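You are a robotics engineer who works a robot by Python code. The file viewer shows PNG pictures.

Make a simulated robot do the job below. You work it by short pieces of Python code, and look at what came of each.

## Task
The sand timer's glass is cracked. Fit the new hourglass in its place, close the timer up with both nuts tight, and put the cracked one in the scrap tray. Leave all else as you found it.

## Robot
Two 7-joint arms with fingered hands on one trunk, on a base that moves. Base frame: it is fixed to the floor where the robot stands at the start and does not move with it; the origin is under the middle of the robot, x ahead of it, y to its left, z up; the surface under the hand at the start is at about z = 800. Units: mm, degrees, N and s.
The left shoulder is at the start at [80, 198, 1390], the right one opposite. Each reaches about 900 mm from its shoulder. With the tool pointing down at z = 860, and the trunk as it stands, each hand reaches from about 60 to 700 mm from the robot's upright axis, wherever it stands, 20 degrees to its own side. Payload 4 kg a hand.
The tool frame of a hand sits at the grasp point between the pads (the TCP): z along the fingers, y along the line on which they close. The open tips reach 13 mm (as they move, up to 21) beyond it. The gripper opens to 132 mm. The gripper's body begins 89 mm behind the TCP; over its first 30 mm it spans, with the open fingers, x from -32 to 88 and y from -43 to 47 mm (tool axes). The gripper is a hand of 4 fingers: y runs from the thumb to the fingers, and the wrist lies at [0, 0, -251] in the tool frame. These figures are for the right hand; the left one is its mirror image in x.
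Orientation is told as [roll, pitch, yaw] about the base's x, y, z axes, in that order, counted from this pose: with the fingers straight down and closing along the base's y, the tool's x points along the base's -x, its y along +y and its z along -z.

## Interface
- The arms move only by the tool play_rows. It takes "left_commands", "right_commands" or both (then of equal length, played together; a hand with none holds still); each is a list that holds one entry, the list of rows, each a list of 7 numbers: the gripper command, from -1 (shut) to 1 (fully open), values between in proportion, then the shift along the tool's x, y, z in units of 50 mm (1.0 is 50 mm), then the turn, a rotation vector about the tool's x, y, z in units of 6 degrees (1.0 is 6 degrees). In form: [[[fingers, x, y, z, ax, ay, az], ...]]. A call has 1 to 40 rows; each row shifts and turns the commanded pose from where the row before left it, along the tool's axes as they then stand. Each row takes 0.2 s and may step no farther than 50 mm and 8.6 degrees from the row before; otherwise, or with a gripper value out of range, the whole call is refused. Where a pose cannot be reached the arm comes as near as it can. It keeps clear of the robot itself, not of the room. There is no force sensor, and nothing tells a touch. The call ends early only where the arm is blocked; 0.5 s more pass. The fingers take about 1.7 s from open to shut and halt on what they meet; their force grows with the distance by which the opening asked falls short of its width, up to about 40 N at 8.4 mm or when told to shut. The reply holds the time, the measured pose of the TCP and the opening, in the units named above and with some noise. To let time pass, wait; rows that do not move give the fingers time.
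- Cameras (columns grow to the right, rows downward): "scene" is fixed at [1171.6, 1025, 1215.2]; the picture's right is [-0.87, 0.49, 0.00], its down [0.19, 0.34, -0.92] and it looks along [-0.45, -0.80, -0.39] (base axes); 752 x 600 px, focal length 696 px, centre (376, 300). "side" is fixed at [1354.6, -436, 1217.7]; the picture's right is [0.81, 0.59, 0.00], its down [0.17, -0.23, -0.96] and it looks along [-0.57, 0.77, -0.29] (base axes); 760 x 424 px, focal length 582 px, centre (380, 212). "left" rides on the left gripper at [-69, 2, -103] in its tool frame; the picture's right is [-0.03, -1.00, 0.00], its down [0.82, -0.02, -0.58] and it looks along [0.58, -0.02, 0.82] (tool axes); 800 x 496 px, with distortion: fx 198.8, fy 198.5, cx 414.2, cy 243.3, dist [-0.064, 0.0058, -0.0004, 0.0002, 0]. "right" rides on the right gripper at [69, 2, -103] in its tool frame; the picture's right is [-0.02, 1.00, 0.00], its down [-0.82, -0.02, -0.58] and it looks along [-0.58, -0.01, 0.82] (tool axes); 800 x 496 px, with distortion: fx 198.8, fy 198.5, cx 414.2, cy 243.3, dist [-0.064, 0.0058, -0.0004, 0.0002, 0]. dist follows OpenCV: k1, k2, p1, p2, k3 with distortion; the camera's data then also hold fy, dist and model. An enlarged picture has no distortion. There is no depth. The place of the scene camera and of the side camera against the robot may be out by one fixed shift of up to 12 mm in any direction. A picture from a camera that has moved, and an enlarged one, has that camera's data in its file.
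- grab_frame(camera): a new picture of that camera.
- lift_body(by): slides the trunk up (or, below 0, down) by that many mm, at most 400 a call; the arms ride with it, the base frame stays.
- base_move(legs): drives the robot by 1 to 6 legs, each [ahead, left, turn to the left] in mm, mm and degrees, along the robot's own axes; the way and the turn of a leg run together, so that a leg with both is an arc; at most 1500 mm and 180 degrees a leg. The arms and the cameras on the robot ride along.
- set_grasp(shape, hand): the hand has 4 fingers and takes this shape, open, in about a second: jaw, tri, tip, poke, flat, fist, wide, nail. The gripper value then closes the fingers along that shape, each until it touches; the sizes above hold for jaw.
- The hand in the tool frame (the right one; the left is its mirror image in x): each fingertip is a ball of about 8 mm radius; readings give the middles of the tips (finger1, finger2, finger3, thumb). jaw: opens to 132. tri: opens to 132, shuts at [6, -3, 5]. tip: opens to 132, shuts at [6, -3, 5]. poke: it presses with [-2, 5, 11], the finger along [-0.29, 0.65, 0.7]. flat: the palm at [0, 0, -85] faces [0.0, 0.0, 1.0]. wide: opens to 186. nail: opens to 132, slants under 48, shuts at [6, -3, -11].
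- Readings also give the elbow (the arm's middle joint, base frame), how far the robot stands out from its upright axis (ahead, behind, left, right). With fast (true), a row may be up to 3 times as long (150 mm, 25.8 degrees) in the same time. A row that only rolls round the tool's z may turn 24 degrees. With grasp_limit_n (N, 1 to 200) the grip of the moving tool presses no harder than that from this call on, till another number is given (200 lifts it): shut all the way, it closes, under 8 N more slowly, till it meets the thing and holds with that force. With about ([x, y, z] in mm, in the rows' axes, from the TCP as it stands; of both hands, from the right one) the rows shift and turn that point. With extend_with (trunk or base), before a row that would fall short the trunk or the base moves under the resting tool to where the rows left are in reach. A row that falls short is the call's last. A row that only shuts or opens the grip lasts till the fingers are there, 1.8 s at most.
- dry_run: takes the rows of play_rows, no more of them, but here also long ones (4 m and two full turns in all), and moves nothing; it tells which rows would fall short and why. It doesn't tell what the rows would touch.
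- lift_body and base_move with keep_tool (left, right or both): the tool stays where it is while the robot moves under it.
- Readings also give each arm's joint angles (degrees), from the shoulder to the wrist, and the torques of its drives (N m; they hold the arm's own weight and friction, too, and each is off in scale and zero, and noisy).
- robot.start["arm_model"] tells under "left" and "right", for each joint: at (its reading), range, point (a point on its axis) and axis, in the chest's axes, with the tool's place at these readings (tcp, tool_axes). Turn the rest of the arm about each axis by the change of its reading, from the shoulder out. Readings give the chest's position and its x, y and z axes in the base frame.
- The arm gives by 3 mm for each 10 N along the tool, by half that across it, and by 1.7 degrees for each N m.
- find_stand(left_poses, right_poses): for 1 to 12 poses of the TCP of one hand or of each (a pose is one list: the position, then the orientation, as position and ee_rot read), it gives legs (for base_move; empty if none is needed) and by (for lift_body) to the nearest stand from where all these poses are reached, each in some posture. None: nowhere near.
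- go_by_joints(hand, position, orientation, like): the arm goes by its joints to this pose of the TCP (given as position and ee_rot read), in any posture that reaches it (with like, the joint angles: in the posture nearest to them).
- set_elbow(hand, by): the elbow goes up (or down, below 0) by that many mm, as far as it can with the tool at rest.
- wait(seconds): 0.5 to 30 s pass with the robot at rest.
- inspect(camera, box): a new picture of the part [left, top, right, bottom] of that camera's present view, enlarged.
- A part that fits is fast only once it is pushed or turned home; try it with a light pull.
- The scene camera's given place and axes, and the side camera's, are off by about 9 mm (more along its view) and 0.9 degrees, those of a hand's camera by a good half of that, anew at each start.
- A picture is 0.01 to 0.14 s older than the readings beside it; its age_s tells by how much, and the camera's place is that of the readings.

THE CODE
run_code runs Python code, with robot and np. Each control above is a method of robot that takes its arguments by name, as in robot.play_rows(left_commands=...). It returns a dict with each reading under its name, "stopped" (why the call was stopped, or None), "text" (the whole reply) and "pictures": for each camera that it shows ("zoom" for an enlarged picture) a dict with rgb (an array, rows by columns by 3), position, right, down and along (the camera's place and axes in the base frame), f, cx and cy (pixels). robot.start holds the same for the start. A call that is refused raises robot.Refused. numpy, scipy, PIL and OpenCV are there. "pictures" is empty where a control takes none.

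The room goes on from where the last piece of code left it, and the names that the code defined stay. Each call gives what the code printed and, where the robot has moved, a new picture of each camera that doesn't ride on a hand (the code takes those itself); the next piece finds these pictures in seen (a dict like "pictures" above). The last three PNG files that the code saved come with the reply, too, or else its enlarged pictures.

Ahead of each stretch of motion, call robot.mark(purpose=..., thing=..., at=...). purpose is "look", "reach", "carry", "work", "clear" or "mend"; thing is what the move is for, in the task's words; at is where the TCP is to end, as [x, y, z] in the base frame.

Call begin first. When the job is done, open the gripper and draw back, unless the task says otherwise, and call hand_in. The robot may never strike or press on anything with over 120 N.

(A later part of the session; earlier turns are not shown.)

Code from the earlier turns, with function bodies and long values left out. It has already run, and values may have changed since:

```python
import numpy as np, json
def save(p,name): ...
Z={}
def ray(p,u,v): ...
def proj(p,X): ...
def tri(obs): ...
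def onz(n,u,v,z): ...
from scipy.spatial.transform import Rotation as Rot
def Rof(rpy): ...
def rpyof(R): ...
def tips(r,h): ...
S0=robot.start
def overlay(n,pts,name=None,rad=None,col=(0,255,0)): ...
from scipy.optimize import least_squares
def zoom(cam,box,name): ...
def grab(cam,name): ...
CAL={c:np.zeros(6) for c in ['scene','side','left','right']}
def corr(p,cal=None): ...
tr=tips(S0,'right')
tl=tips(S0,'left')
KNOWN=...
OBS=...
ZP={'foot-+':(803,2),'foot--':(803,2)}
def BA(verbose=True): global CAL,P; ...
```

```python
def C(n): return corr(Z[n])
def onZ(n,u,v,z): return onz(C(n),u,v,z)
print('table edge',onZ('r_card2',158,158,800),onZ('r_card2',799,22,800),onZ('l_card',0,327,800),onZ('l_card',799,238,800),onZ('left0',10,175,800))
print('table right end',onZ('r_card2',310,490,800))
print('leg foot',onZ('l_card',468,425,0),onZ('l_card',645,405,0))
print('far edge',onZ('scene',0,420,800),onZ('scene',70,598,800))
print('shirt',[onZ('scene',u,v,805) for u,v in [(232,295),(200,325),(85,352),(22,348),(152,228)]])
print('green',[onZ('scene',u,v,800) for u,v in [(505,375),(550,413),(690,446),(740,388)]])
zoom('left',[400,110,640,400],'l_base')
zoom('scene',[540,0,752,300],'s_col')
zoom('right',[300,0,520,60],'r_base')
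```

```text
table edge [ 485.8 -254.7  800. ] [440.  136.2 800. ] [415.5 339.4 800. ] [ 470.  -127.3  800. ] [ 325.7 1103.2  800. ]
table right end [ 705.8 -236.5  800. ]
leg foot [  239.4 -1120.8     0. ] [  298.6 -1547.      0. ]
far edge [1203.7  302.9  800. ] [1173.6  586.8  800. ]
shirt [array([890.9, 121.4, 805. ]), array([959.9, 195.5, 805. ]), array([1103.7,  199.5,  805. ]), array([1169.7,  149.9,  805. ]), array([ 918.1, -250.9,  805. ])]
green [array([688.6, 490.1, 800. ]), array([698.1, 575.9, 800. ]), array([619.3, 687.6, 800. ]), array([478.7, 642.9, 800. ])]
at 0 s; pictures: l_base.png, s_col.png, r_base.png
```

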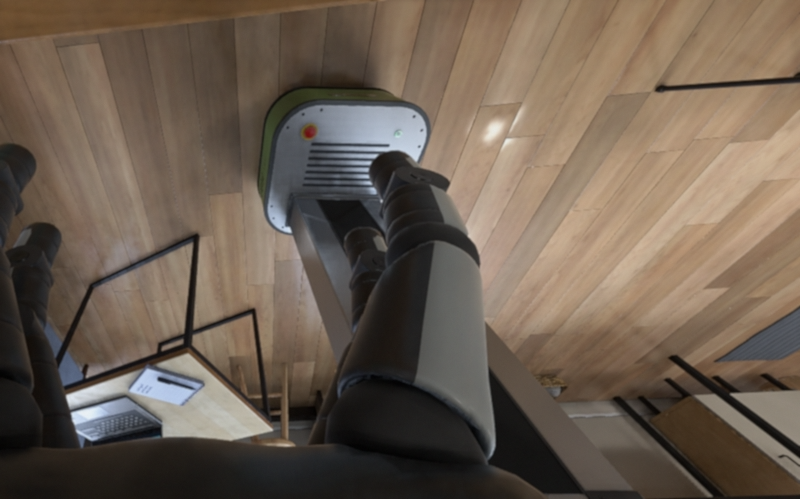

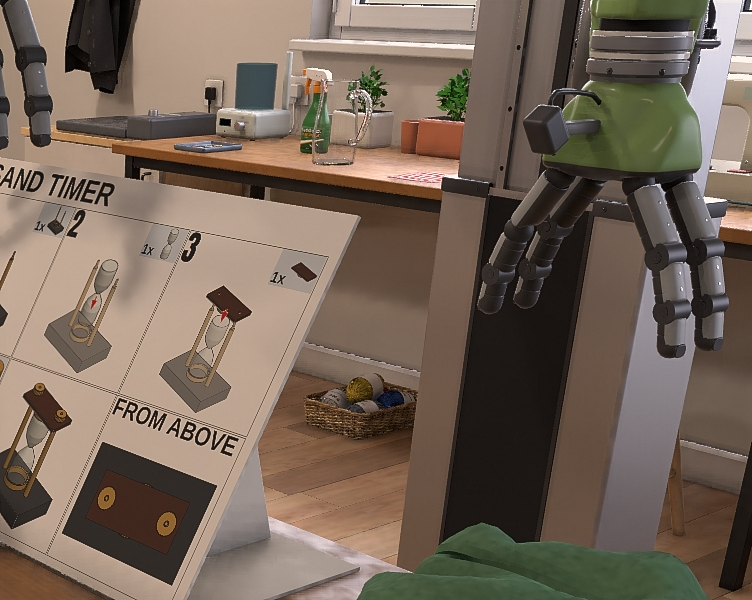

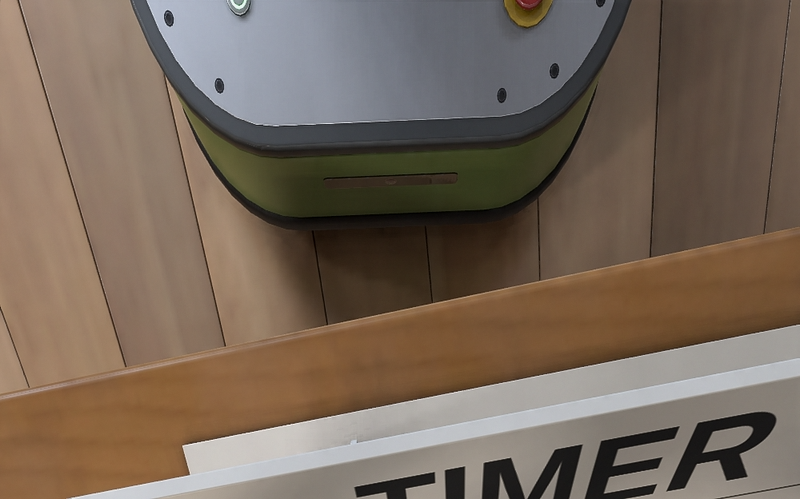

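```python
AM=S0['arm_model']
def fk(h,q):
    m=AM[h]; R=np.eye(3); t=np.zeros(3); pts=[]
    for i in range(7):
        p=np.array(m['point'][i]); a=np.array(m['axis'][i]); a=a/np.linalg.norm(a)
        pts.append(R@p+t)
        Ri=Rot.from_rotvec(a*np.radians(q[i]-m['at'][i])).as_matrix()
        t=R@(p-Ri@p)+t; R=R@Ri
    return R@np.array(m['tcp'])+t, R@np.array(m['tool_axes']).T, np.array(pts)
def ik(h,pos,R,stand,q0,w=0.02):
    Rc=Rot.from_euler('z',stand[3],degrees=True).as_matrix(); c=np.array(stand[:3],float)
    lo,hi=np.array(AM[h]['range']).T
    def f(q):
        p,Rq,_=fk(h,q)
        return np.r_[Rc@p+c-pos,5*np.degrees(Rot.from_matrix((Rc@Rq).T@R).as_rotvec()),w*(q-q0)[1:4]]
    s=least_squares(f,np.clip(q0,lo+1.1,hi-1.1),bounds=(lo+1,hi-1))
    return s.x, np.abs(s.fun[:6]).max(), fk(h,s.x)[2]@Rc.T+c
def cardclear(pts):
    a,b=P['cardTR'],P['cardTL']; L=np.linspace(a,b,40)
    seg=np.concatenate([np.linspace(pts[i],pts[i+1],15) for i in range(1,6)])
    return np.linalg.norm(seg[:,None]-L[None],axis=2).min()
# column front face
o1,d1=ray(C('s_col'),441,195); o2,d2=ray(C('s_col'),636,220)
for x in (-120,-80,-40,0): print(x,(o1+d1*(x-o1[0])/d1[0]).round(),(o2+d2*(x-o2[0])/d2[0]).round())
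print('base front',onZ('r_base',390,226,20),onZ('r_base',185,115,20),onZ('r_base',597,90,20))
for stand in [(320,190,1430,-20),(330,180,1410,-15),(300,170,1430,0)]:
    print(stand)
    for h,pos,yaw in [('right',[784,-37,1008],0),('right',[776,59,1008],0),('right',[800,170,816],0),('right',[850,170,816],0),('right',[790,-160,816],0),('right',[740,-220,1060],90),('left',[780,11,960],-85),('left',[835,327,935],-85),('left',[1062,385,931],-85),('left',[700,400,1100],0)]:
        q,e,pts=ik(h,np.array(pos),Rof([0,0,yaw]),stand,np.array(AM[h]['at']))
        print('  ',h,pos,q.round(),round(e,1),'elbow',pts[3].round(),'clear',round(cardclear(pts)))
r=robot.dry_run(left_commands=[[[1,0,0,-1,0,0,0]]*2]); print(r['text'])
```

```text
-120 [-120. -189.  975.] [-120.   78.  982.]
-80 [ -80. -151.  982.] [-80. 108. 989.]
-40 [ -40. -113.  989.] [-40. 137. 996.]
0 [  0. -75. 997.] [   0.  167. 1003.]
base front [218.  -7.  20.] [ 127.  -239.2   20. ] [122.9 234.6  20. ]
(320, 190, 1430, -20)
   right [784, -37, 1008] [ -18.    7.   38.   68.   62. -150.  -30.] 0.0 elbow [ 490.  -28. 1171.] clear 108
   right [776, 59, 1008] [ -30.    7.   38.   68.   62. -150.  -18.] 0.0 elbow [ 487.    6. 1171.] clear 108
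   right [800, 170, 816] [-42.  32.  13.  27.  25. -86. -43.] 0.0 elbow [ 541.   65. 1196.] clear 113
   right [850, 170, 816] [-40.  56. -12.  19.  20. -72. -50.] 10.6 elbow [ 591.   75. 1243.] clear 171
   right [790, -160, 816] [ -4.  20.  21.  36.  27. -92. -79.] 0.0 elbow [ 512.  -78. 1170.] clear 71
   right [740, -220, 1060] [   5.    4.   52.   61.   73. -163. -132.] 0.0 elbow [ 481.  -97. 1201.] clear 144
   left [780, 11, 960] [ -26.   -1.   60.   40.   42. -121.   93.] 0.0 elbow [ 568.  234. 1205.] clear 155
   left [835, 327, 935] [  17.  -27.   71.   52.   41. -119.   49.] 0.0 elbow [ 528.  344. 1186.] clear 128
   left [1062, 385, 931] [ 24.  67. -12.  19.  26. -88.  27.] 3.3 elbow [ 772.  367. 1300.] clear 326
   left [700, 400, 1100] [  32.  -65.   94.   90.   73. -163.  151.] 6.2 elbow [ 421.  340. 1230.] clear 177
(330, 180, 1410, -15)
   right [784, -37, 1008] [ -14.    0.   45.   73.   73. -163.  -17.] 0.0 elbow [ 497.  -34. 1149.] clear 88
   right [776, 59, 1008] [ -27.    1.   44.   73.   73. -163.   -4.] 0.0 elbow [ 4.960e+02 -1.000e+00  1.149e+03] clear 88
   right [800, 170, 816] [-39.  19.  23.  39.  30. -97. -36.] 0.0 elbow [ 531.   48. 1151.] clear 78
   right [850, 170, 816] [-37.  40.   8.  23.  25. -85. -43.] 0.0 elbow [ 593.   65. 1199.] clear 148
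   right [790, -160, 816] [   1.    9.   27.   49.   32. -103.  -74.] 0.0 elbow [ 501.  -75. 1130.] clear 41
   right [740, -220, 1060] [  11.   -8.   71.   54.   73. -163. -133.] 0.0 elbow [ 482.  -95. 1201.] clear 143
   left [780, 11, 960] [ -31.   -0.   61.   40.   44. -125.   95.] 0.0 elbow [ 568.  232. 1191.] clear 142
   left [835, 327, 935] [  12.  -26.   72.   53.   43. -124.   52.] 0.0 elbow [ 529.  345. 1170.] clear 114
   left [1062, 385, 931] [ 18.  68. -11.  19.  27. -91.  29.] 1.4 elbow [ 772.  368. 1289.] clear 310
   left [700, 400, 1100] [  27.  -65.   94.   92.   73. -163.  152.] 16.0 elbow [ 417.  342. 1210.] clear 160
(300, 170, 1430, 0)
   right [784, -37, 1008] [   1.   -3.   39.   81.   73. -163.  -18.] 0.0 elbow [ 497.  -31. 1149.] clear 88
   right [776, 59, 1008] [ -12.   -3.   39.   81.   73. -163.   -5.] 0.0 elbow [ 496.   -3. 1149.] clear 88
   right [800, 170, 816] [-25.  14.  23.  42.  29. -95. -36.] 0.0 elbow [ 534.   45. 1157.] clear 84
   right [850, 170, 816] [-23.  32.  13.  27.  25. -86. -42.] 0.0 elbow [ 593.   62. 1195.] clear 145
   right [790, -160, 816] [  18.    5.   27.   51.   31. -100.  -77.] 0.0 elbow [ 505.  -70. 1140.] clear 50
   right [740, -220, 1060] [  28.  -12.   68.   62.   73. -163. -134.] 0.0 elbow [ 486.  -86. 1201.] clear 142
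   left [780, 11, 960] [ -41.   22.   42.   28.   37. -113.   84.] 0.0 elbow [ 550.  214. 1234.] clear 172
   left [835, 327, 935] [  -5.   -2.   58.   39.   39. -116.   49.] 0.0 elbow [ 529.  353. 1198.] clear 141
   left [1062, 385, 931] [  2.  69. -12.  19.  23. -80.  26.] 47.4 elbow [ 694.  375. 1308.] clear 303
   left [700, 400, 1100] [   6.  -44.   94.   68.   73. -163.  157.] 5.7 elbow [ 413.  370. 1230.] clear 183
left hand would fall short: row 1, 2 (row 1: the arm would meet the robot's body; short by 6.0 mm and 0.0 degrees; no clear posture reaches the last pose from here; it does with the base -71.0 mm ahead and -71.0 to the left; it does with the tool turned by [21.0, -21.0, 0.0] degrees about the base axes; with extend_with the robot looks for a place from which the rows are in reach)
left fingertips at the last pose, as now bent (base frame): [[362.0, 476.0, 1097.0], [326.0, 476.0, 1097.0], [326.0, 328.0, 1096.0], [362.0, 328.0, 1096.0]]
at 0 s; pictures: scene, side
```

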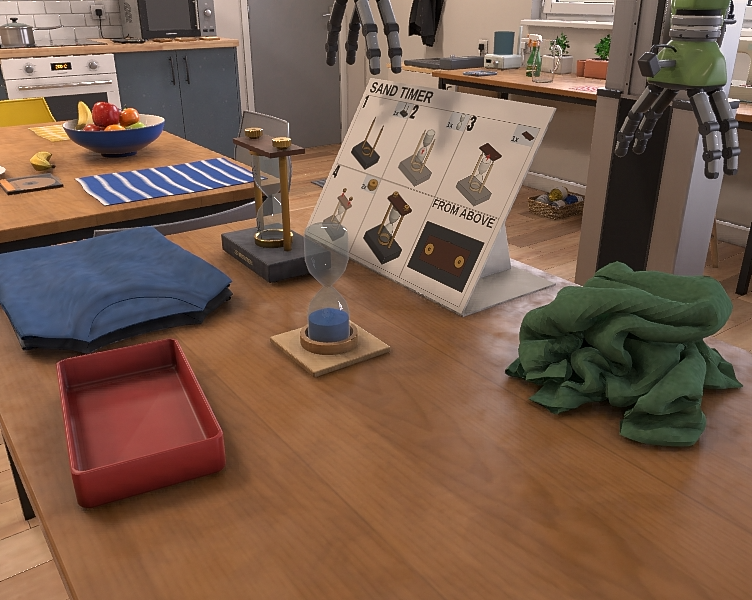

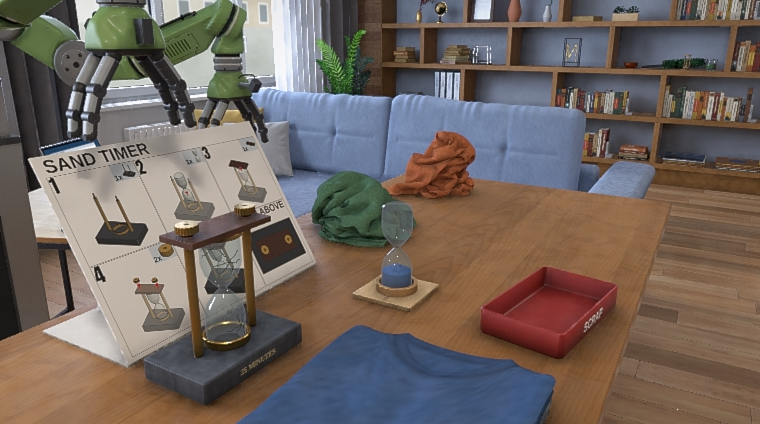

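```python
def show(r,h=None):
    for k in ([h] if h else ['left','right']):
        print(k,r[k+'_position'],r[k+'_ee_rot'],'open',r[k+'_opening'],'elbow',r[k+'_elbow']); print('   q',r[k+'_joint angles'],'tau',r[k+'_joint torques']); print('   tips',r[k+'_fingertips'])
    print('t',r['time_s'],'stopped',r['stopped'],'robot',r['robot x, y, heading'],'chest',r['chest position'])
robot.mark(purpose='reach',thing='sand timer',at=[929,-13,1140])
r=robot.lift_body(by=35)
r=robot.base_move(legs=[[130,150,0],[205,70,-20]]); show(r); print(r['text'][:400])
LAST=r
grab('right','r1'); grab('left','l1')
```

```text
left [529.2, 542.2, 1036.0] [0.1, 0.1, -3.2] open 131.8 elbow [283.3, 370.6, 1199.3]
   q [37.9, -39.4, 84.4, 68.4, 61.4, -149.5, 113.5] tau [1.03, 6.98, 11.17, 5.75, -0.11, 0.03, 0.01]
   tips [[-18.8, 73.5, 5.2], [18.1, 73.3, 5.0], [18.2, -73.8, 5.2], [-18.0, -74.3, 5.7]]
right [778.7, 139.1, 1140.9] [-0.1, 0.0, -3.1] open 131.9 elbow [502.4, 47.0, 1291.3]
   q [-21.6, 42.2, 33.0, 41.3, 68.4, -157.7, 0.1] tau [1.46, 22.14, 13.18, 4.32, -0.37, -0.11, -0.1]
   tips [[18.4, 73.8, 5.8], [-17.2, 74.1, 4.4], [-17.9, -74.0, 4.3], [18.0, -73.6, 6.2]]
t 5.7 stopped stopped in leg 2: the robot was blocked (the scanner: something stands in the base's way); the commanded pose is now the measured one robot [160.4, 159.9, -3.0] chest [165.7, 159.9, 1421.8]
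time_s: 5.7
left_position: [529.2, 542.2, 1036.0]
left_ee_rot: [0.1, 0.1, -3.2]
left_opening: 131.8
left_shape: jaw
left_fingertips: [[-18.8, 73.5, 5.2], [18.1, 73.3, 5.0], [18.2, -73.8, 5.2], [-18.0, -74.3, 5.7]]
left_joint angles: [37.9, -39.4, 84.4, 68.4, 61.4, -149.5, 113.5]
left_joint torques: [1.03, 6.98, 11.17, 5.75, -0.11, 0.03, 0.01]
left_elbow: [283.3, 370.6, 1199.3]
right_position: [778
at 6 s; pictures: scene, side, r1.png, l1.png
```

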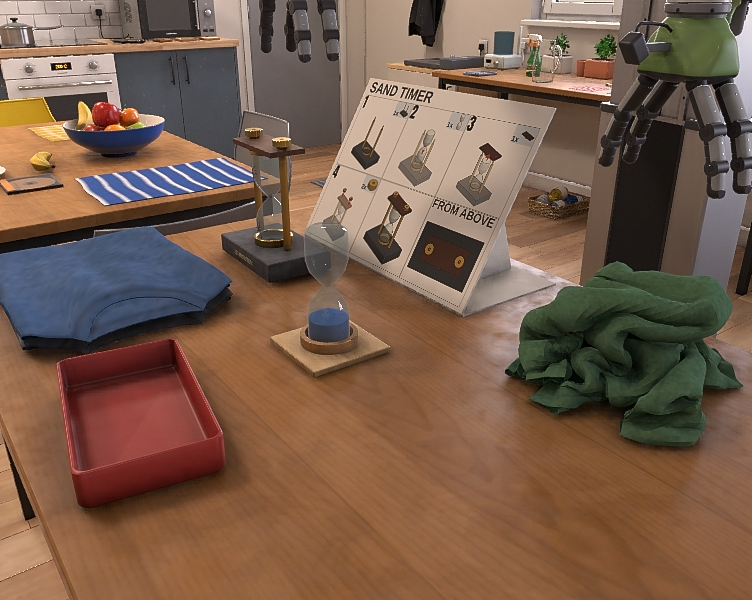

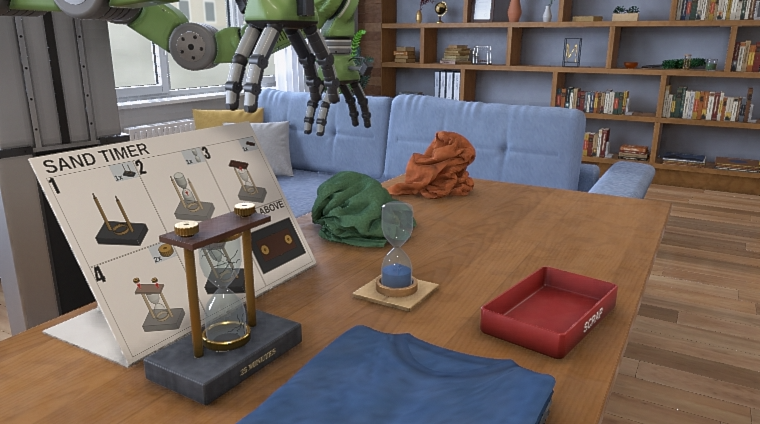

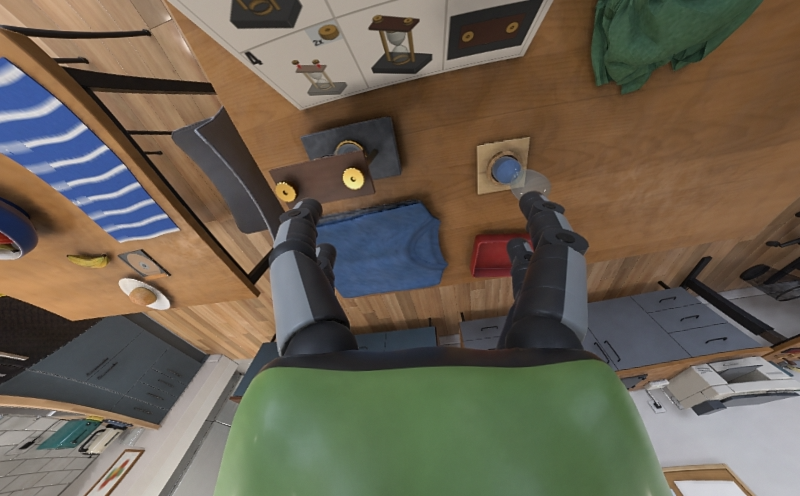

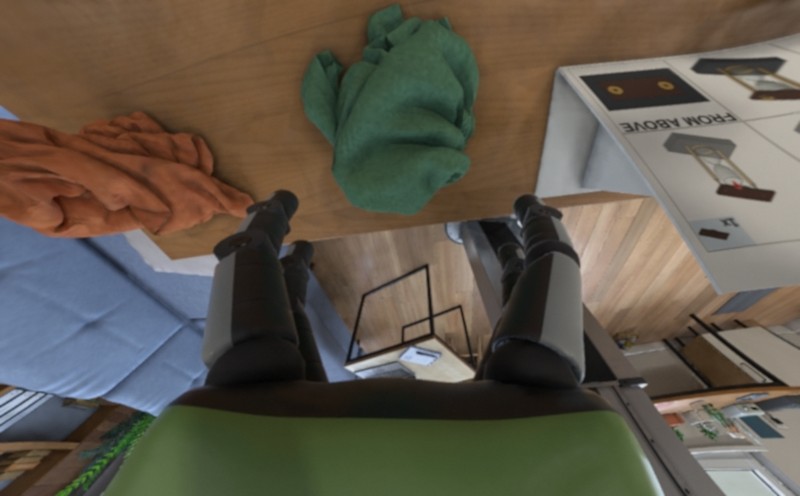

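```python
zoom('right',[262,105,412,215],'r1_timer')
zoom('right',[450,120,584,203],'r1_new')
zoom('scene',[235,0,360,100],'s_rh1'); overlay(C('s_rh1'),tips(LAST,'right'),'s_rh1.png',8)
print(robot.grab_frame(camera='right').keys())
print(robot.find_stand(left_poses=[[1062,385,931,0,0,0]])['text'])
print(robot.find_stand(left_poses=[[780,11,960,0,0,-85],[835,327,935,0,0,-85]],right_poses=[[784,-37,1008,0,0,0],[776,59,1008,0,0,0],[750,-160,816,0,0,0]])['text'])
```

```text
dict_keys(['stopped', 'text', 'taken', 'pictures'])
legs: None
by: None
legs: None
by: None
at 6 s; pictures: scene, side, r1_timer.png, r1_new.png, s_rh1.png
```

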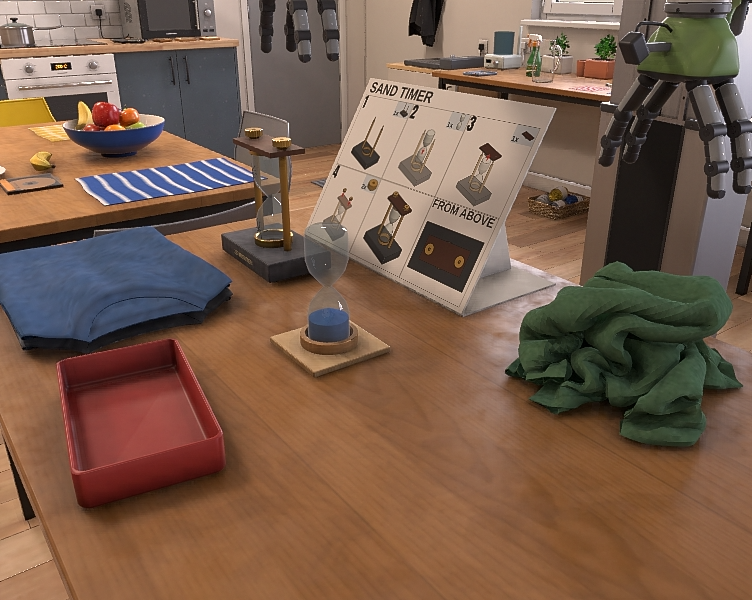

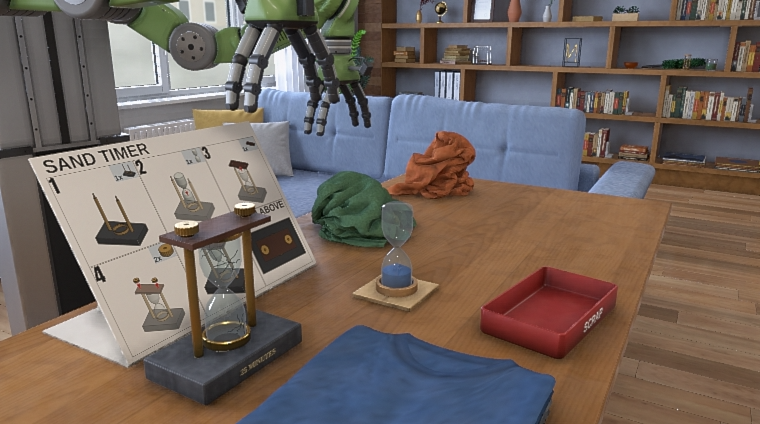

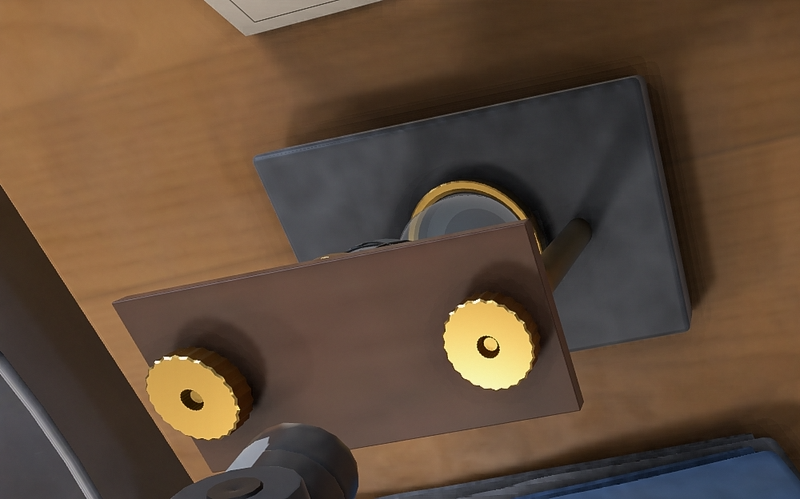

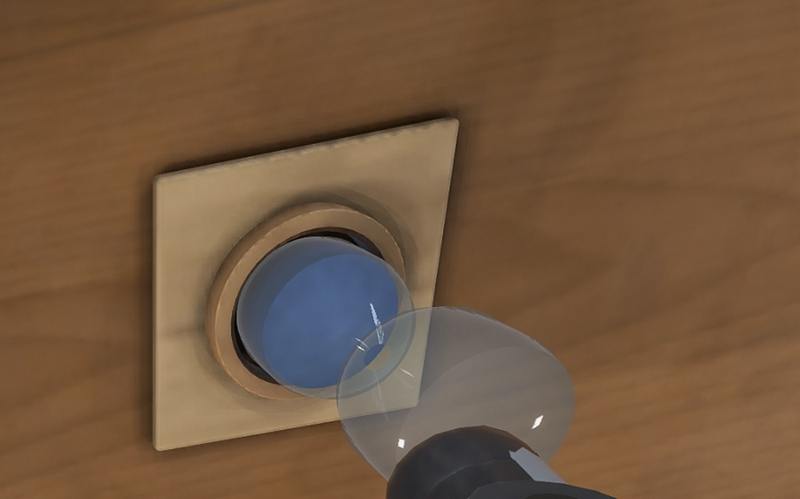

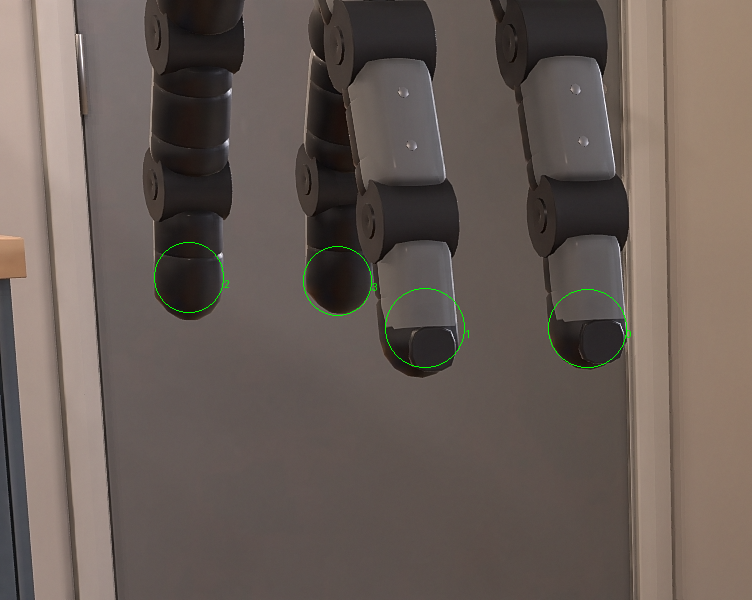

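```python
NOM={'right':np.array([[18,74,5],[-18,74,5],[-18,-74,5],[18,-74,5.]])}; NOM['left']=NOM['right']*[-1,1,1]
def ntips(r,h): return np.array(r[h+'_position'])+NOM[h]@Rof(r[h+'_ee_rot']).T
tr=ntips(S0,'right'); tl=ntips(S0,'left'); t1=ntips(LAST,'right')
KNOWN=[('s_rh',156,368,tr[2]),('s_rh',275,361,tr[3]),('s_rh',419,418,tr[1]),('s_rh',545,411,tr[0]),
('s_lh',82,346,tl[3]),('s_lh',177,332,tl[2]),('s_lh',548,457,tl[0]),('s_lh',644,439,tl[1]),
('d_h',68,277,tr[3]),('d_h',116,281,tr[2]),('d_h',396,233,tr[0]),('d_h',445,238,tr[1]),('d_h',692,295,tl[0]),
('s_rh1',188,285,t1[2]),('s_rh1',338,280,t1[3]),('s_rh1',420,337,t1[1]),('s_rh1',586,329,t1[0])]
OBS['nutR'].append(('r1_timer',192,399)); OBS['nutL'].append(('r1_timer',488,347))
OBS['pl--'].append(('r1_timer',112,303)); OBS['pl-+'].append(('r1_timer',526,223)); OBS['pl++'].append(('r1_timer',579,410))
OBS['b-+'].append(('r1_timer',639,78)); OBS['b++'].append(('r1_timer',689,331)); OBS['b--'].append(('r1_timer',254,160))
OBS['co+-'].append(('r1_new',156,450)); OBS['co++'].append(('r1_new',418,408)); OBS['cardBR'].append(('r1_timer',247,35))
BA()
zoom('right',[260,180,394,290],'r1_f1'); overlay(C('r1_f1'),t1,'r1_f1.png',8)
zoom('right',[470,180,604,290],'r1_f2'); overlay(C('r1_f2'),t1,'r1_f2.png',8)
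zoom('side',[205,40,385,141],'d_h1'); overlay(C('d_h1'),np.r_[t1,ntips(LAST,'left')],'d_h1.png',8)
```

```text
scene [10.02  3.67  2.95 -0.97  0.26  0.29]
side [ 4.61 -4.29  7.45  0.05  0.02 -0.19]
left [ 4.44  1.45  0.26 -0.11  0.19  0.22]
right [ -5.9    3.94 -10.13  -0.12   0.13   0.29]
nutR [ 784.1  -36.7 1007.5]
nutL [ 776.1   58.6 1007.4]
pl+- [814.6 -51.9 993.3]
pl++ [803.1  78.5 992.9]
pl-+ [745.9  74.  993.3]
pl-- [757.3 -57.  993.1]
b+- [841.3 -73.1 832.7]
b++ [826.1 103.6 832.5]
b-- [733.8 -82.  832.2]
b-+ [718.6  94.4 832. ]
waistN [834.6 326.9 882.8]
co++ [883.  386.3 806.8]
co+- [893.3 277.8 807.1]
cardTR [ 540.8  -96.1 1065.3]
cardTL [ 494.2  322.7 1064.7]
cardBL [639.1 337.1 803.6]
cardBR [688.2 -77.2 808.8]
foot-+ [450.5 316.2 801.6]
foot-- [ 498.6 -101.1  803. ]
tr++ [1150.3  491.3  839.6]
tr+- [1138.   280.1  839.7]
tr-- [1013.7  289.2  839.9]
tr-+ [1026.8  497.4  839.1]
at 6 s; pictures: r1_f1.png, r1_f2.png, d_h1.png
```

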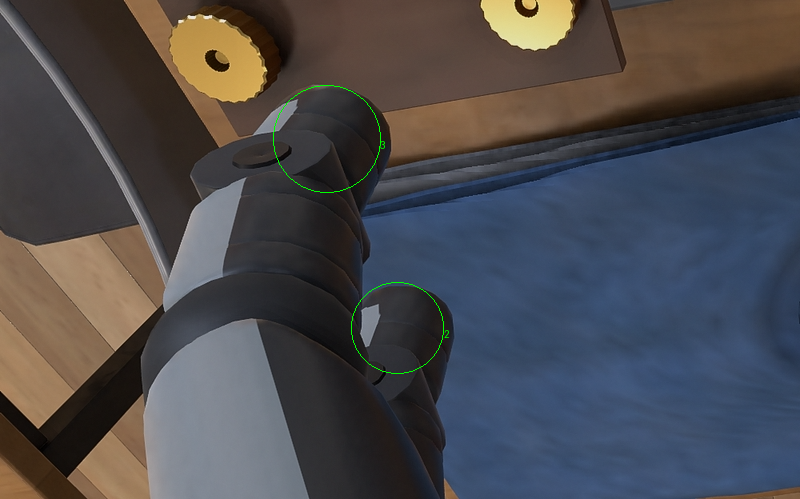

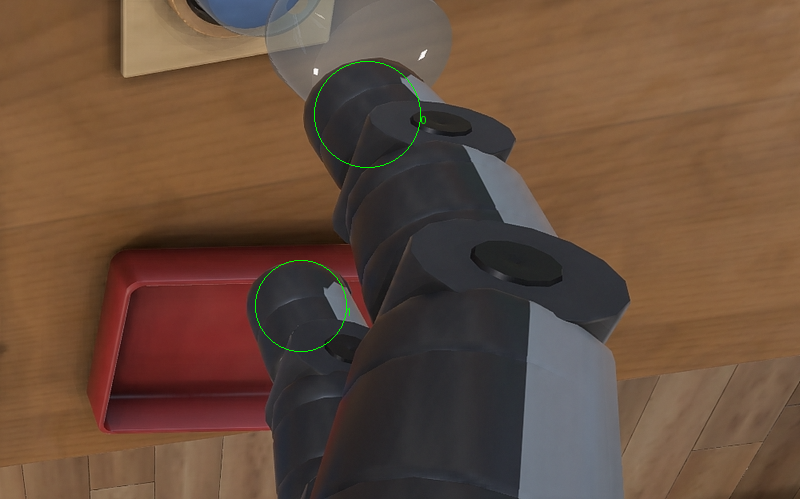

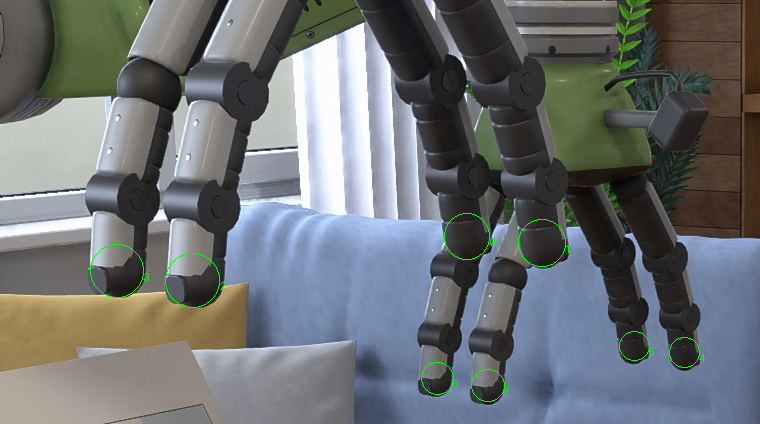

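```python
def width(n,a,b,X):
    q=C(n); o,d1=ray(q,*a); _,d2=ray(q,*b); return 2*np.linalg.norm(np.array(X)-o)*np.sin(np.arccos(d1@d2)/2)
def zat(n,u,v,xy,off=0):
    o,d=ray(C(n),u,v); h=d[:2]/np.linalg.norm(d[:2]); s=((np.array(xy[:2])-o[:2])@h-off)/np.linalg.norm(d[:2]); return round(o[2]+s*d[2],1)
print('nut dia',width('s_top',(374,210),(488,206),P['nutL']),width('d_top',(145,205),(292,198),P['nutR']),'collar',width('s_top',(400,260),(467,258),P['nutL']),'hole',width('d_top',(199,194),(236,192),P['nutR']))
print('nut knurl z',zat('s_top',432,217,P['nutL'],13.5),zat('s_top',433,254,P['nutL'],13.5),'collar bottom',zat('s_top',434,267,P['nutL'],8))
print('plate bottom',zat('s_top',362,320,P['pl++']))
G=P['waistN']
print('glass dia',width('s_new',(282,120),(443,120),G+[0,0,50]),width('d_new',(333,80),(444,80),G+[0,0,50]),width('d_new',(333,280),(441,280),G-[0,0,45]))
print('glass z',[zat('d_new',388,v,G) for v in (35,55,115,145,185,255)])
print('post dia',width('s_top',(414,340),(462,338),P['nutL']-[0,0,30]))
T=(P['nutL']+P['nutR'])/2
print('ring outer',width('s_bot',(267,272),(498,268),[T[0],T[1],843]),'inner',width('s_bot',(281,272),(486,268),[T[0],T[1],843]),'ring top z',zat('s_bot',385,308,T,29),'old waist',zat('s_bot',366,42,T))
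print('coaster ring',width('s_new',(268,430),(479,428),G-[0,0,62]),width('s_new',(284,425),(461,423),G-[0,0,62]),zat('s_new',374,478,G,34))
r=robot.dry_run(right_commands=[[[1,0.8,0,0,0,0,1.4]]*4]); print(r['text'])
p=np.array(LAST['right_position']);R=Rof(LAST['right_ee_rot'])
for i in range(4): p=p+R@[40,0,0]; R=R@Rot.from_euler('z',8.4,degrees=True).as_matrix()
print((p+NOM['right']@R.T).round())
stand=(178,45,1410,-3)
for h,pos,yaw in [('right',[784,-37,1008],0),('right',[776,59,1008],0),('right',[690,-165,816],0),('right',[750,-160,816],0),('right',[720,-220,1060],90),('left',[780,11,960],-85),('left',[780,11,1030],-85),('left',[835,327,935],-85),('left',[790,200,931],-85),('left',[529,542,1036],0)]:
    q,e,pts=ik(h,np.array(pos),Rof([0,0,yaw]),stand,np.array(AM[h]['at']))
    print('  ',h,pos,q.round(),round(e,1),'elbow',pts[3].round(),'clear',round(cardclear(pts)))
```

```text
nut dia 27.841728332292444 27.485967381373637 collar 16.401762150837463 hole 6.920725626118019
nut knurl z 1007.0 998.1 collar bottom 993.7
plate bottom 985.8
glass dia 51.8861499492934 51.63708929719462 51.66114479937455
glass z [np.float64(956.6), np.float64(947.0), np.float64(917.7), np.float64(902.8), np.float64(882.9), np.float64(847.3)]
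post dia 11.873088435890505
ring outer 61.84992870459041 inner 54.900122075131584 ring top z 844.4 old waist 908.6
coaster ring 71.79209050092526 60.242000946605216 818.9
every row is in reach
right fingertips at the last pose, as now bent (base frame): [[656.0, 252.0, 1136.0], [684.0, 230.0, 1136.0], [596.0, 111.0, 1137.0], [567.0, 133.0, 1137.0]]
[[ 657.  252. 1136.]
 [ 685.  230. 1136.]
 [ 597.  112. 1136.]
 [ 568.  133. 1136.]]
   right [784, -37, 1008] [ -16.   30.   31.   44.   49. -133.  -29.] 0.0 elbow [ 487. -103. 1215.] clear 144
   right [776, 59, 1008] [ -25.   37.   27.   38.   45. -127.  -23.] 0.0 elbow [ 492.  -57. 1234.] clear 160
   right [690, -165, 816] [  -2.    7.   28.   52.   32. -104.  -58.] 0.0 elbow [ 388. -160. 1125.] clear 68
   right [750, -160, 816] [ -3.  25.  20.  34.  28. -94. -62.] 0.0 elbow [ 458. -159. 1163.] clear 76
   right [720, -220, 1060] [   4.    9.   54.   55.   73. -163. -114.] 0.0 elbow [ 436. -183. 1201.] clear 177
   left [780, 11, 960] [ -21.   31.   35.   26.   37. -113.   66.] 0.0 elbow [ 499.  134. 1234.] clear 153
   left [780, 11, 1030] [ -21.   30.   43.   29.   46. -128.   74.] 0.0 elbow [ 500.  134. 1253.] clear 183
   left [835, 327, 935] [  12.   40.   24.   22.   33. -105.   29.] 0.0 elbow [ 536.  280. 1241.] clear 176
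   left [790, 200, 931] [  -1.   19.   44.   30.   37. -113.   46.] 0.0 elbow [ 484.  222. 1206.] clear 128
   left [529, 542, 1036] [  52.  -18.   78.   55.   63. -151.  103.] 0.0 elbow [ 337.  320. 1196.] clear 181
at 6 s; pictures: scene, side
```

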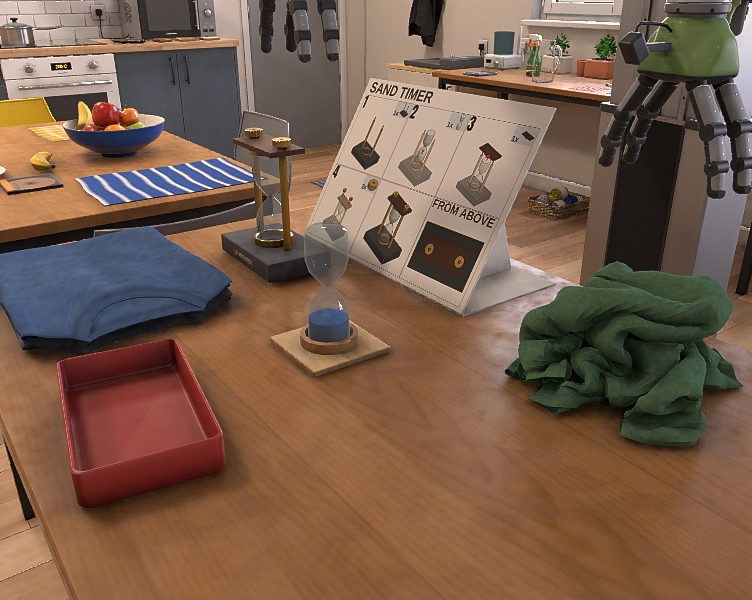

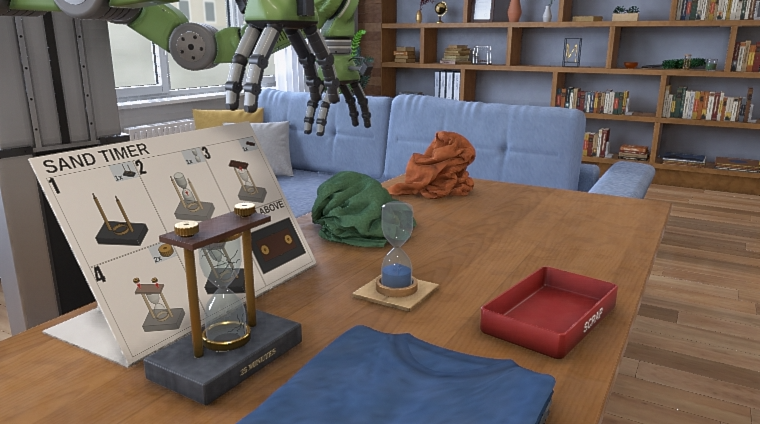

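```python
robot.mark(purpose='reach',thing='right nut',at=[789,23,1141])
r=robot.base_move(legs=[[15,-115,0]],keep_tool='left'); show(r); LAST=r
zoom('right',[340,95,490,205],'r2_timer')
r=robot.set_grasp(shape='tri',hand='right'); show(r,'right'); LAST=r
grab('right','r2')
```

```text
left [528.0, 542.4, 1035.6] [0.1, 0.1, -3.0] open 131.8 elbow [333.3, 315.7, 1198.6]
   q [52.2, -18.0, 75.8, 55.7, 61.5, -149.6, 99.3] tau [0.73, 10.0, 12.02, 6.46, -0.16, 0.11, 0.03]
   tips [[-18.8, 73.5, 5.2], [18.1, 73.3, 5.0], [18.2, -73.8, 5.2], [-18.0, -74.3, 5.7]]
right [787.9, 24.2, 1140.6] [-0.1, -0.1, -3.1] open 131.9 elbow [509.6, -65.8, 1287.9]
   q [-21.6, 42.2, 33.9, 40.5, 69.0, -158.4, 0.7] tau [0.83, 21.94, 13.27, 4.11, -0.2, -0.23, -0.02]
   tips [[18.4, 73.8, 5.8], [-17.2, 74.1, 4.4], [-17.9, -74.0, 4.3], [18.0, -73.6, 6.2]]
t 8.5 stopped None robot [175.3, 44.0, -3.0] chest [175.3, 42.7, 1419.1]
right [788.1, 24.5, 1141.3] [-0.1, -0.1, -3.1] open 131.9 elbow [510.9, -67.3, 1289.5]
   q [-21.6, 42.2, 33.9, 40.5, 69.0, -158.4, 0.7] tau [0.83, 21.52, 13.49, 4.04, -0.29, -0.12, 0.08]
   tips [[18.4, 73.8, 5.8], [-17.2, 74.1, 4.4], [-17.9, -74.0, 4.3], [18.0, -73.6, 6.2]]
t 9.4 stopped None robot [175.3, 44.3, -3.0] chest [175.1, 45.8, 1418.6]
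at 9 s; pictures: scene, side, r2_timer.png, r2.png
```

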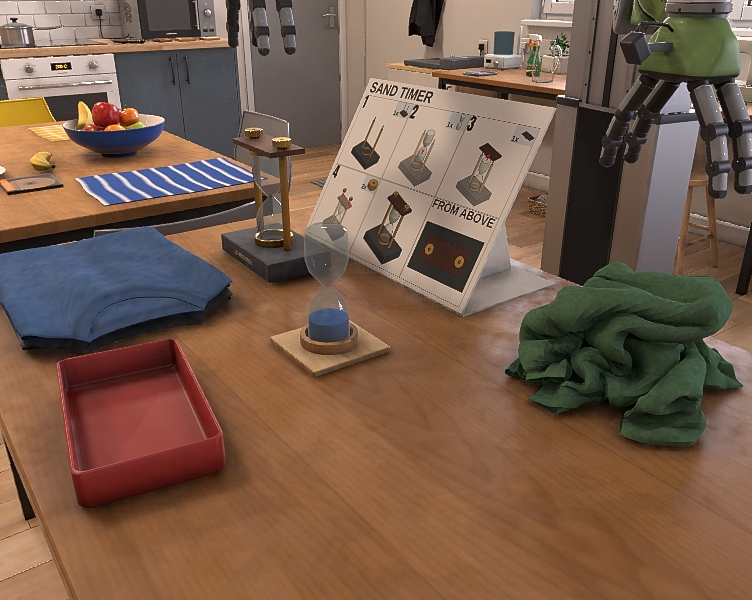

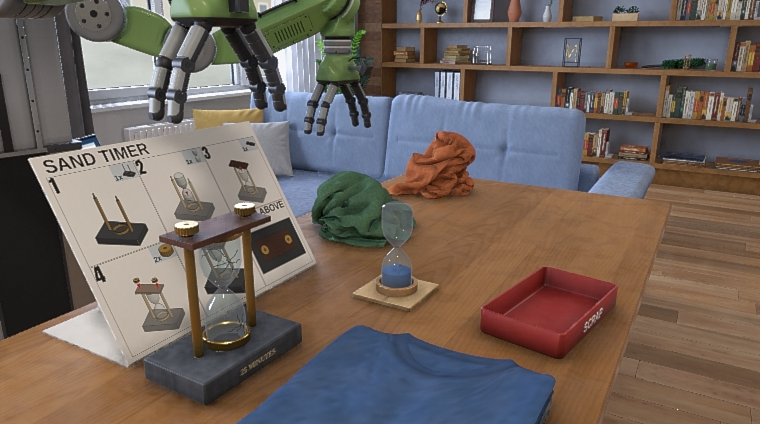

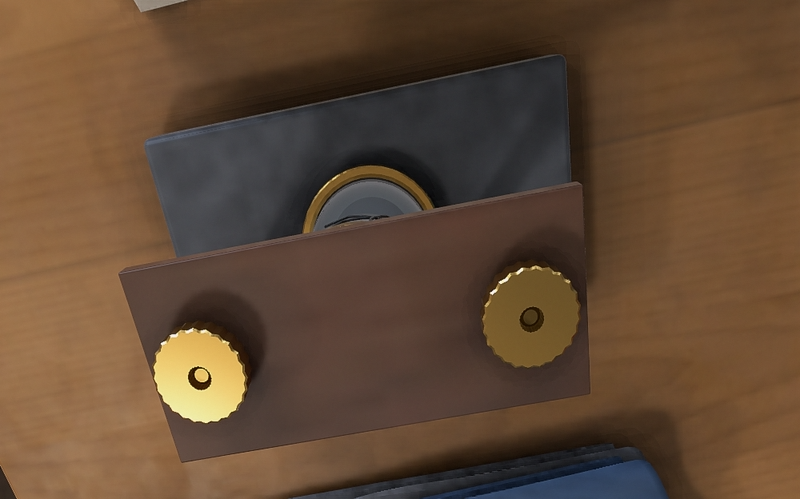

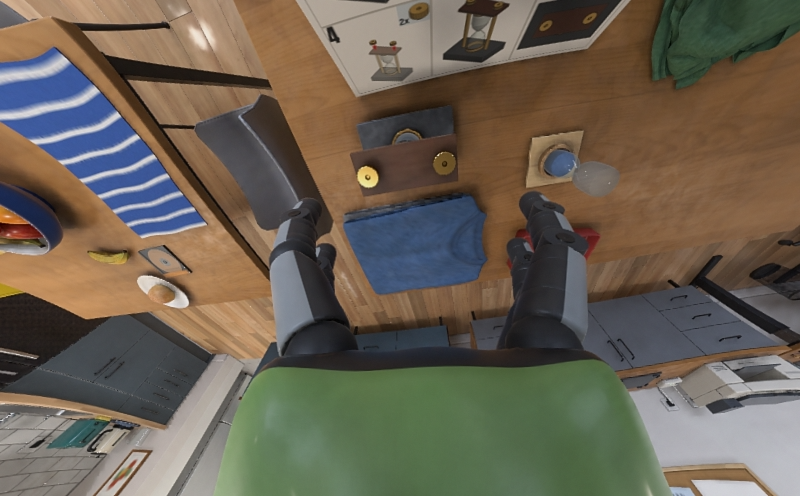

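```python
OBS['nutR'].append(('r2_timer',200,378)); OBS['nutL'].append(('r2_timer',531.5,319))
OBS['pl--'].append(('r2_timer',119,274)); OBS['pl-+'].append(('r2_timer',582,187)); OBS['pl++'].append(('r2_timer',590,394)); OBS['pl+-'].append(('r2_timer',183,462))
OBS['b-+'].append(('r2_timer',565,57)); OBS['b--'].append(('r2_timer',145,146))
BA(False); print(CAL['right'].round(2),P['nutR'].round(1),P['nutL'].round(1))
GR={'left':1.0,'right':1.0}
def pose(h,r=None):
    r=r or LAST; return np.array(r[h+'_position'],float),Rof(r[h+'_ee_rot'])
def mkrows(p,R,poses):
    rows=[]
    for (q,Q,g) in poses:
        d=R.T@(q-p)/50; w=np.degrees(Rot.from_matrix(R.T@Q).as_rotvec())/6
        rows.append([float(g)]+[float(x) for x in d]+[float(x) for x in w]); p,R=q,Q
    return rows
def ease(n,k=0.25):
    t=(np.arange(n)+0.5)/n; v=np.minimum(1,np.minimum(t,1-t)/k+0.15); return np.cumsum(v)/v.sum()
def path(p,rpy,wps,step=35,ang=8.3,k=0.25):
    """wps: list of (pos, rpy, grip); rpy are interpolated as numbers (yaw may be unwrapped)"""
    A=np.array([np.r_[p,rpy]]+[np.r_[w[0],w[1]] for w in wps],float)
    c=np.maximum(np.linalg.norm(np.diff(A[:,:3],axis=0),axis=1)/step,np.linalg.norm(np.diff(A[:,3:],axis=0),axis=1)/ang)+1e-6
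    S=np.r_[0,np.cumsum(c)]; n=max(2,int(np.ceil(S[-1])))
    while np.diff(np.r_[0,ease(n,k)]).max()*S[-1]>1.0: n+=1
    out=[]
    for s in ease(n,k)*S[-1]:
        a=np.array([np.interp(s,S,A[:,j]) for j in range(6)]); i=min(len(wps)-1,np.searchsorted(S,s-1e-9)-1)
        out.append((a[:3],Rof(a[3:]),wps[max(i,0)][2]))
    return out
YAW={'left':0.,'right':0.}
def rpy(h):
    a=np.array(LAST[h+'_ee_rot'],float); a[2]+=360*np.round((YAW[h]-a[2])/360); return a
def play(h,rows,**kw):
    global LAST
    for i in range(0,len(rows),40):
        r=robot.play_rows(**{h+'_commands':[rows[i:i+40]]},**kw); LAST=r
        if r['stopped'] or 'short' in r['text']: print('!!',r['stopped'],[l for l in r['text'].split('\n') if 'short' in l]); break
    GR[h]=rows[-1][0]
    return r
def go(h,wps,step=35,ang=8.3,dry=False,k=0.25,quiet=False,**kw):
    p,R=pose(h); rows=mkrows(p,R,path(p,rpy(h),wps,step,ang,k))
    if dry:
        print(len(rows),robot.dry_run(**{h+'_commands':[rows[:40]]})['text']); return
    r=play(h,rows,**kw); YAW[h]=wps[-1][1][2]
    if not quiet: show(r,h)
    return r
def gv(mm): return mm/66-1
robot.mark(purpose='reach',thing='right nut',at=[784,-37,1045])
go('right',[([784,-36.7,1045],[0,0,-160],gv(46))])
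grab('right','r3'); zoom('side',[130,130,290,260],'d3'); zoom('scene',[195,60,325,170],'s3')
```

```text
[ -6.02   2.04 -11.2   -0.41   0.19   0.27] [ 784.2  -36.9 1007.6] [ 776.1   58.8 1007.5]
right [781.3, -38.1, 1045.5] [0.0, -0.2, -159.8] open 47.1 elbow [481.9, -105.8, 1285.8]
   q [-15.6, 25.9, 56.1, 16.7, 42.3, -122.3, 124.6] tau [1.12, 19.29, 13.88, 5.27, -0.2, -0.29, -0.04]
   tips [[17.8, 30.5, 5.4], [-18.1, 30.0, 5.9], [-17.0, -30.3, 5.4], [18.5, -30.8, 5.0]]
t 15.3 stopped None robot [175.3, 44.3, -3.0] chest [173.8, 45.6, 1426.3]
at 15 s; pictures: scene, side, r3.png, d3.png, s3.png
```

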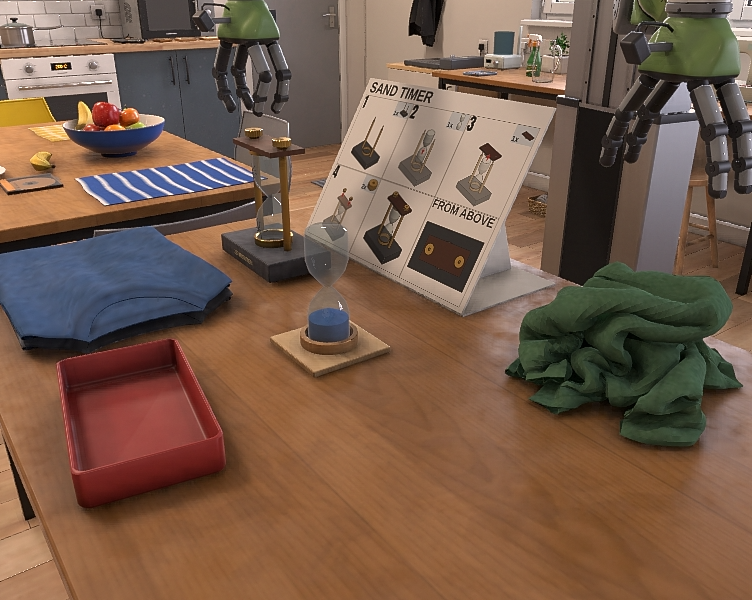

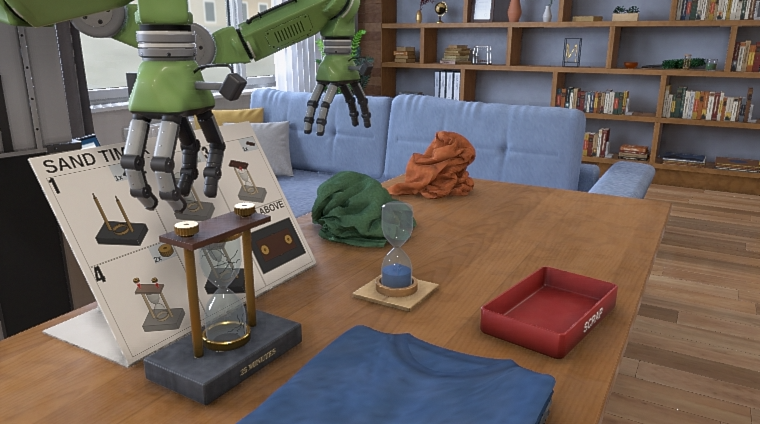

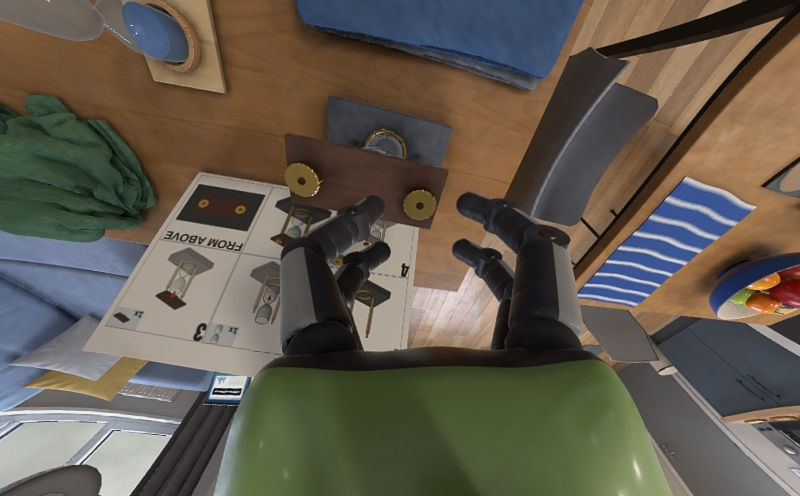

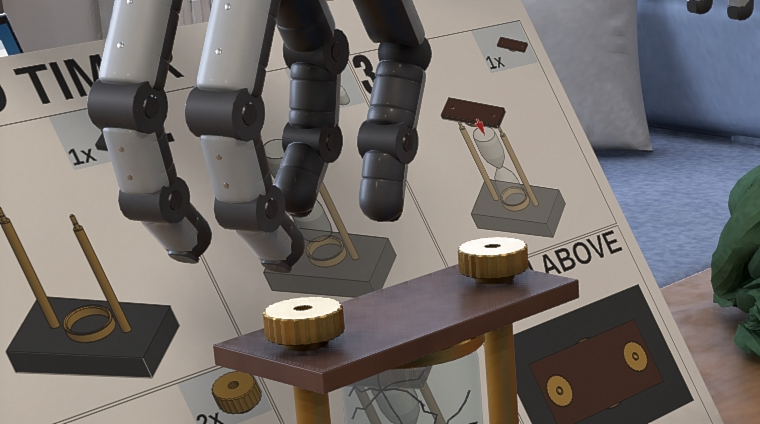

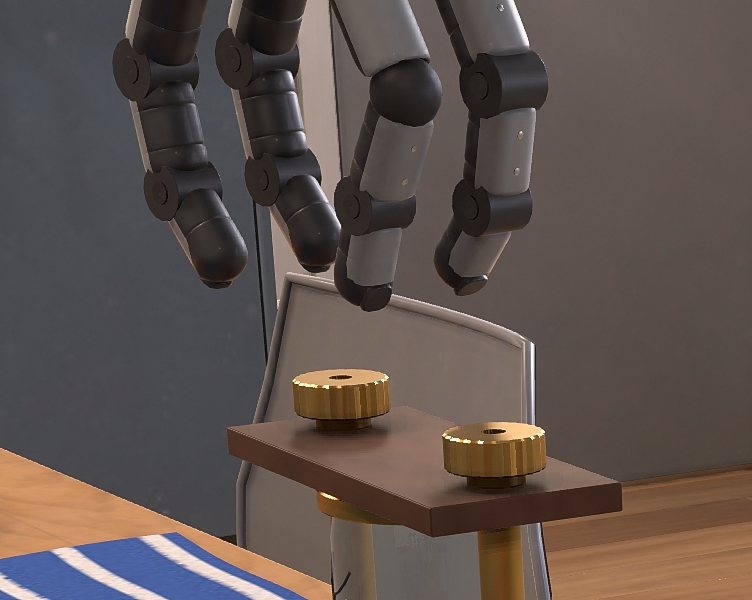

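```python
print(LAST['right_shape'], Z['r3']['position'], pose('right')[0]+pose('right')[1]@[69,2,-103])
zoom('right',[280,115,450,250],'r3_timer')
robot.mark(purpose='reach',thing='right nut',at=[784,-37,1028])
go('right',[([784.2,-36.9,1028],[0,0,-190],gv(32))])
zoom('right',[340,165,500,285],'r4'); zoom('scene',[195,70,325,170],'s4')
```

```text
tri [ 845.2  -15.4 1148.6] [ 847.08364351  -16.02740796 1148.25851754]
right [784.6, -36.2, 1028.1] [-0.1, -0.2, 169.7] open 30.9 elbow [482.6, -104.1, 1283.7]
   q [-15.7, 26.8, 55.2, 14.0, 39.9, -118.2, 152.7] tau [2.07, 19.79, 13.82, 5.16, -0.15, -0.08, -0.05]
   tips [[18.6, 23.3, 5.7], [-17.9, 22.3, 6.3], [-18.1, -22.4, 6.2], [18.2, -24.4, 4.8]]
t 16.7 stopped None robot [175.3, 44.3, -3.0] chest [173.7, 45.3, 1420.9]
at 17 s; pictures: scene, side, r3_timer.png, r4.png, s4.png
```

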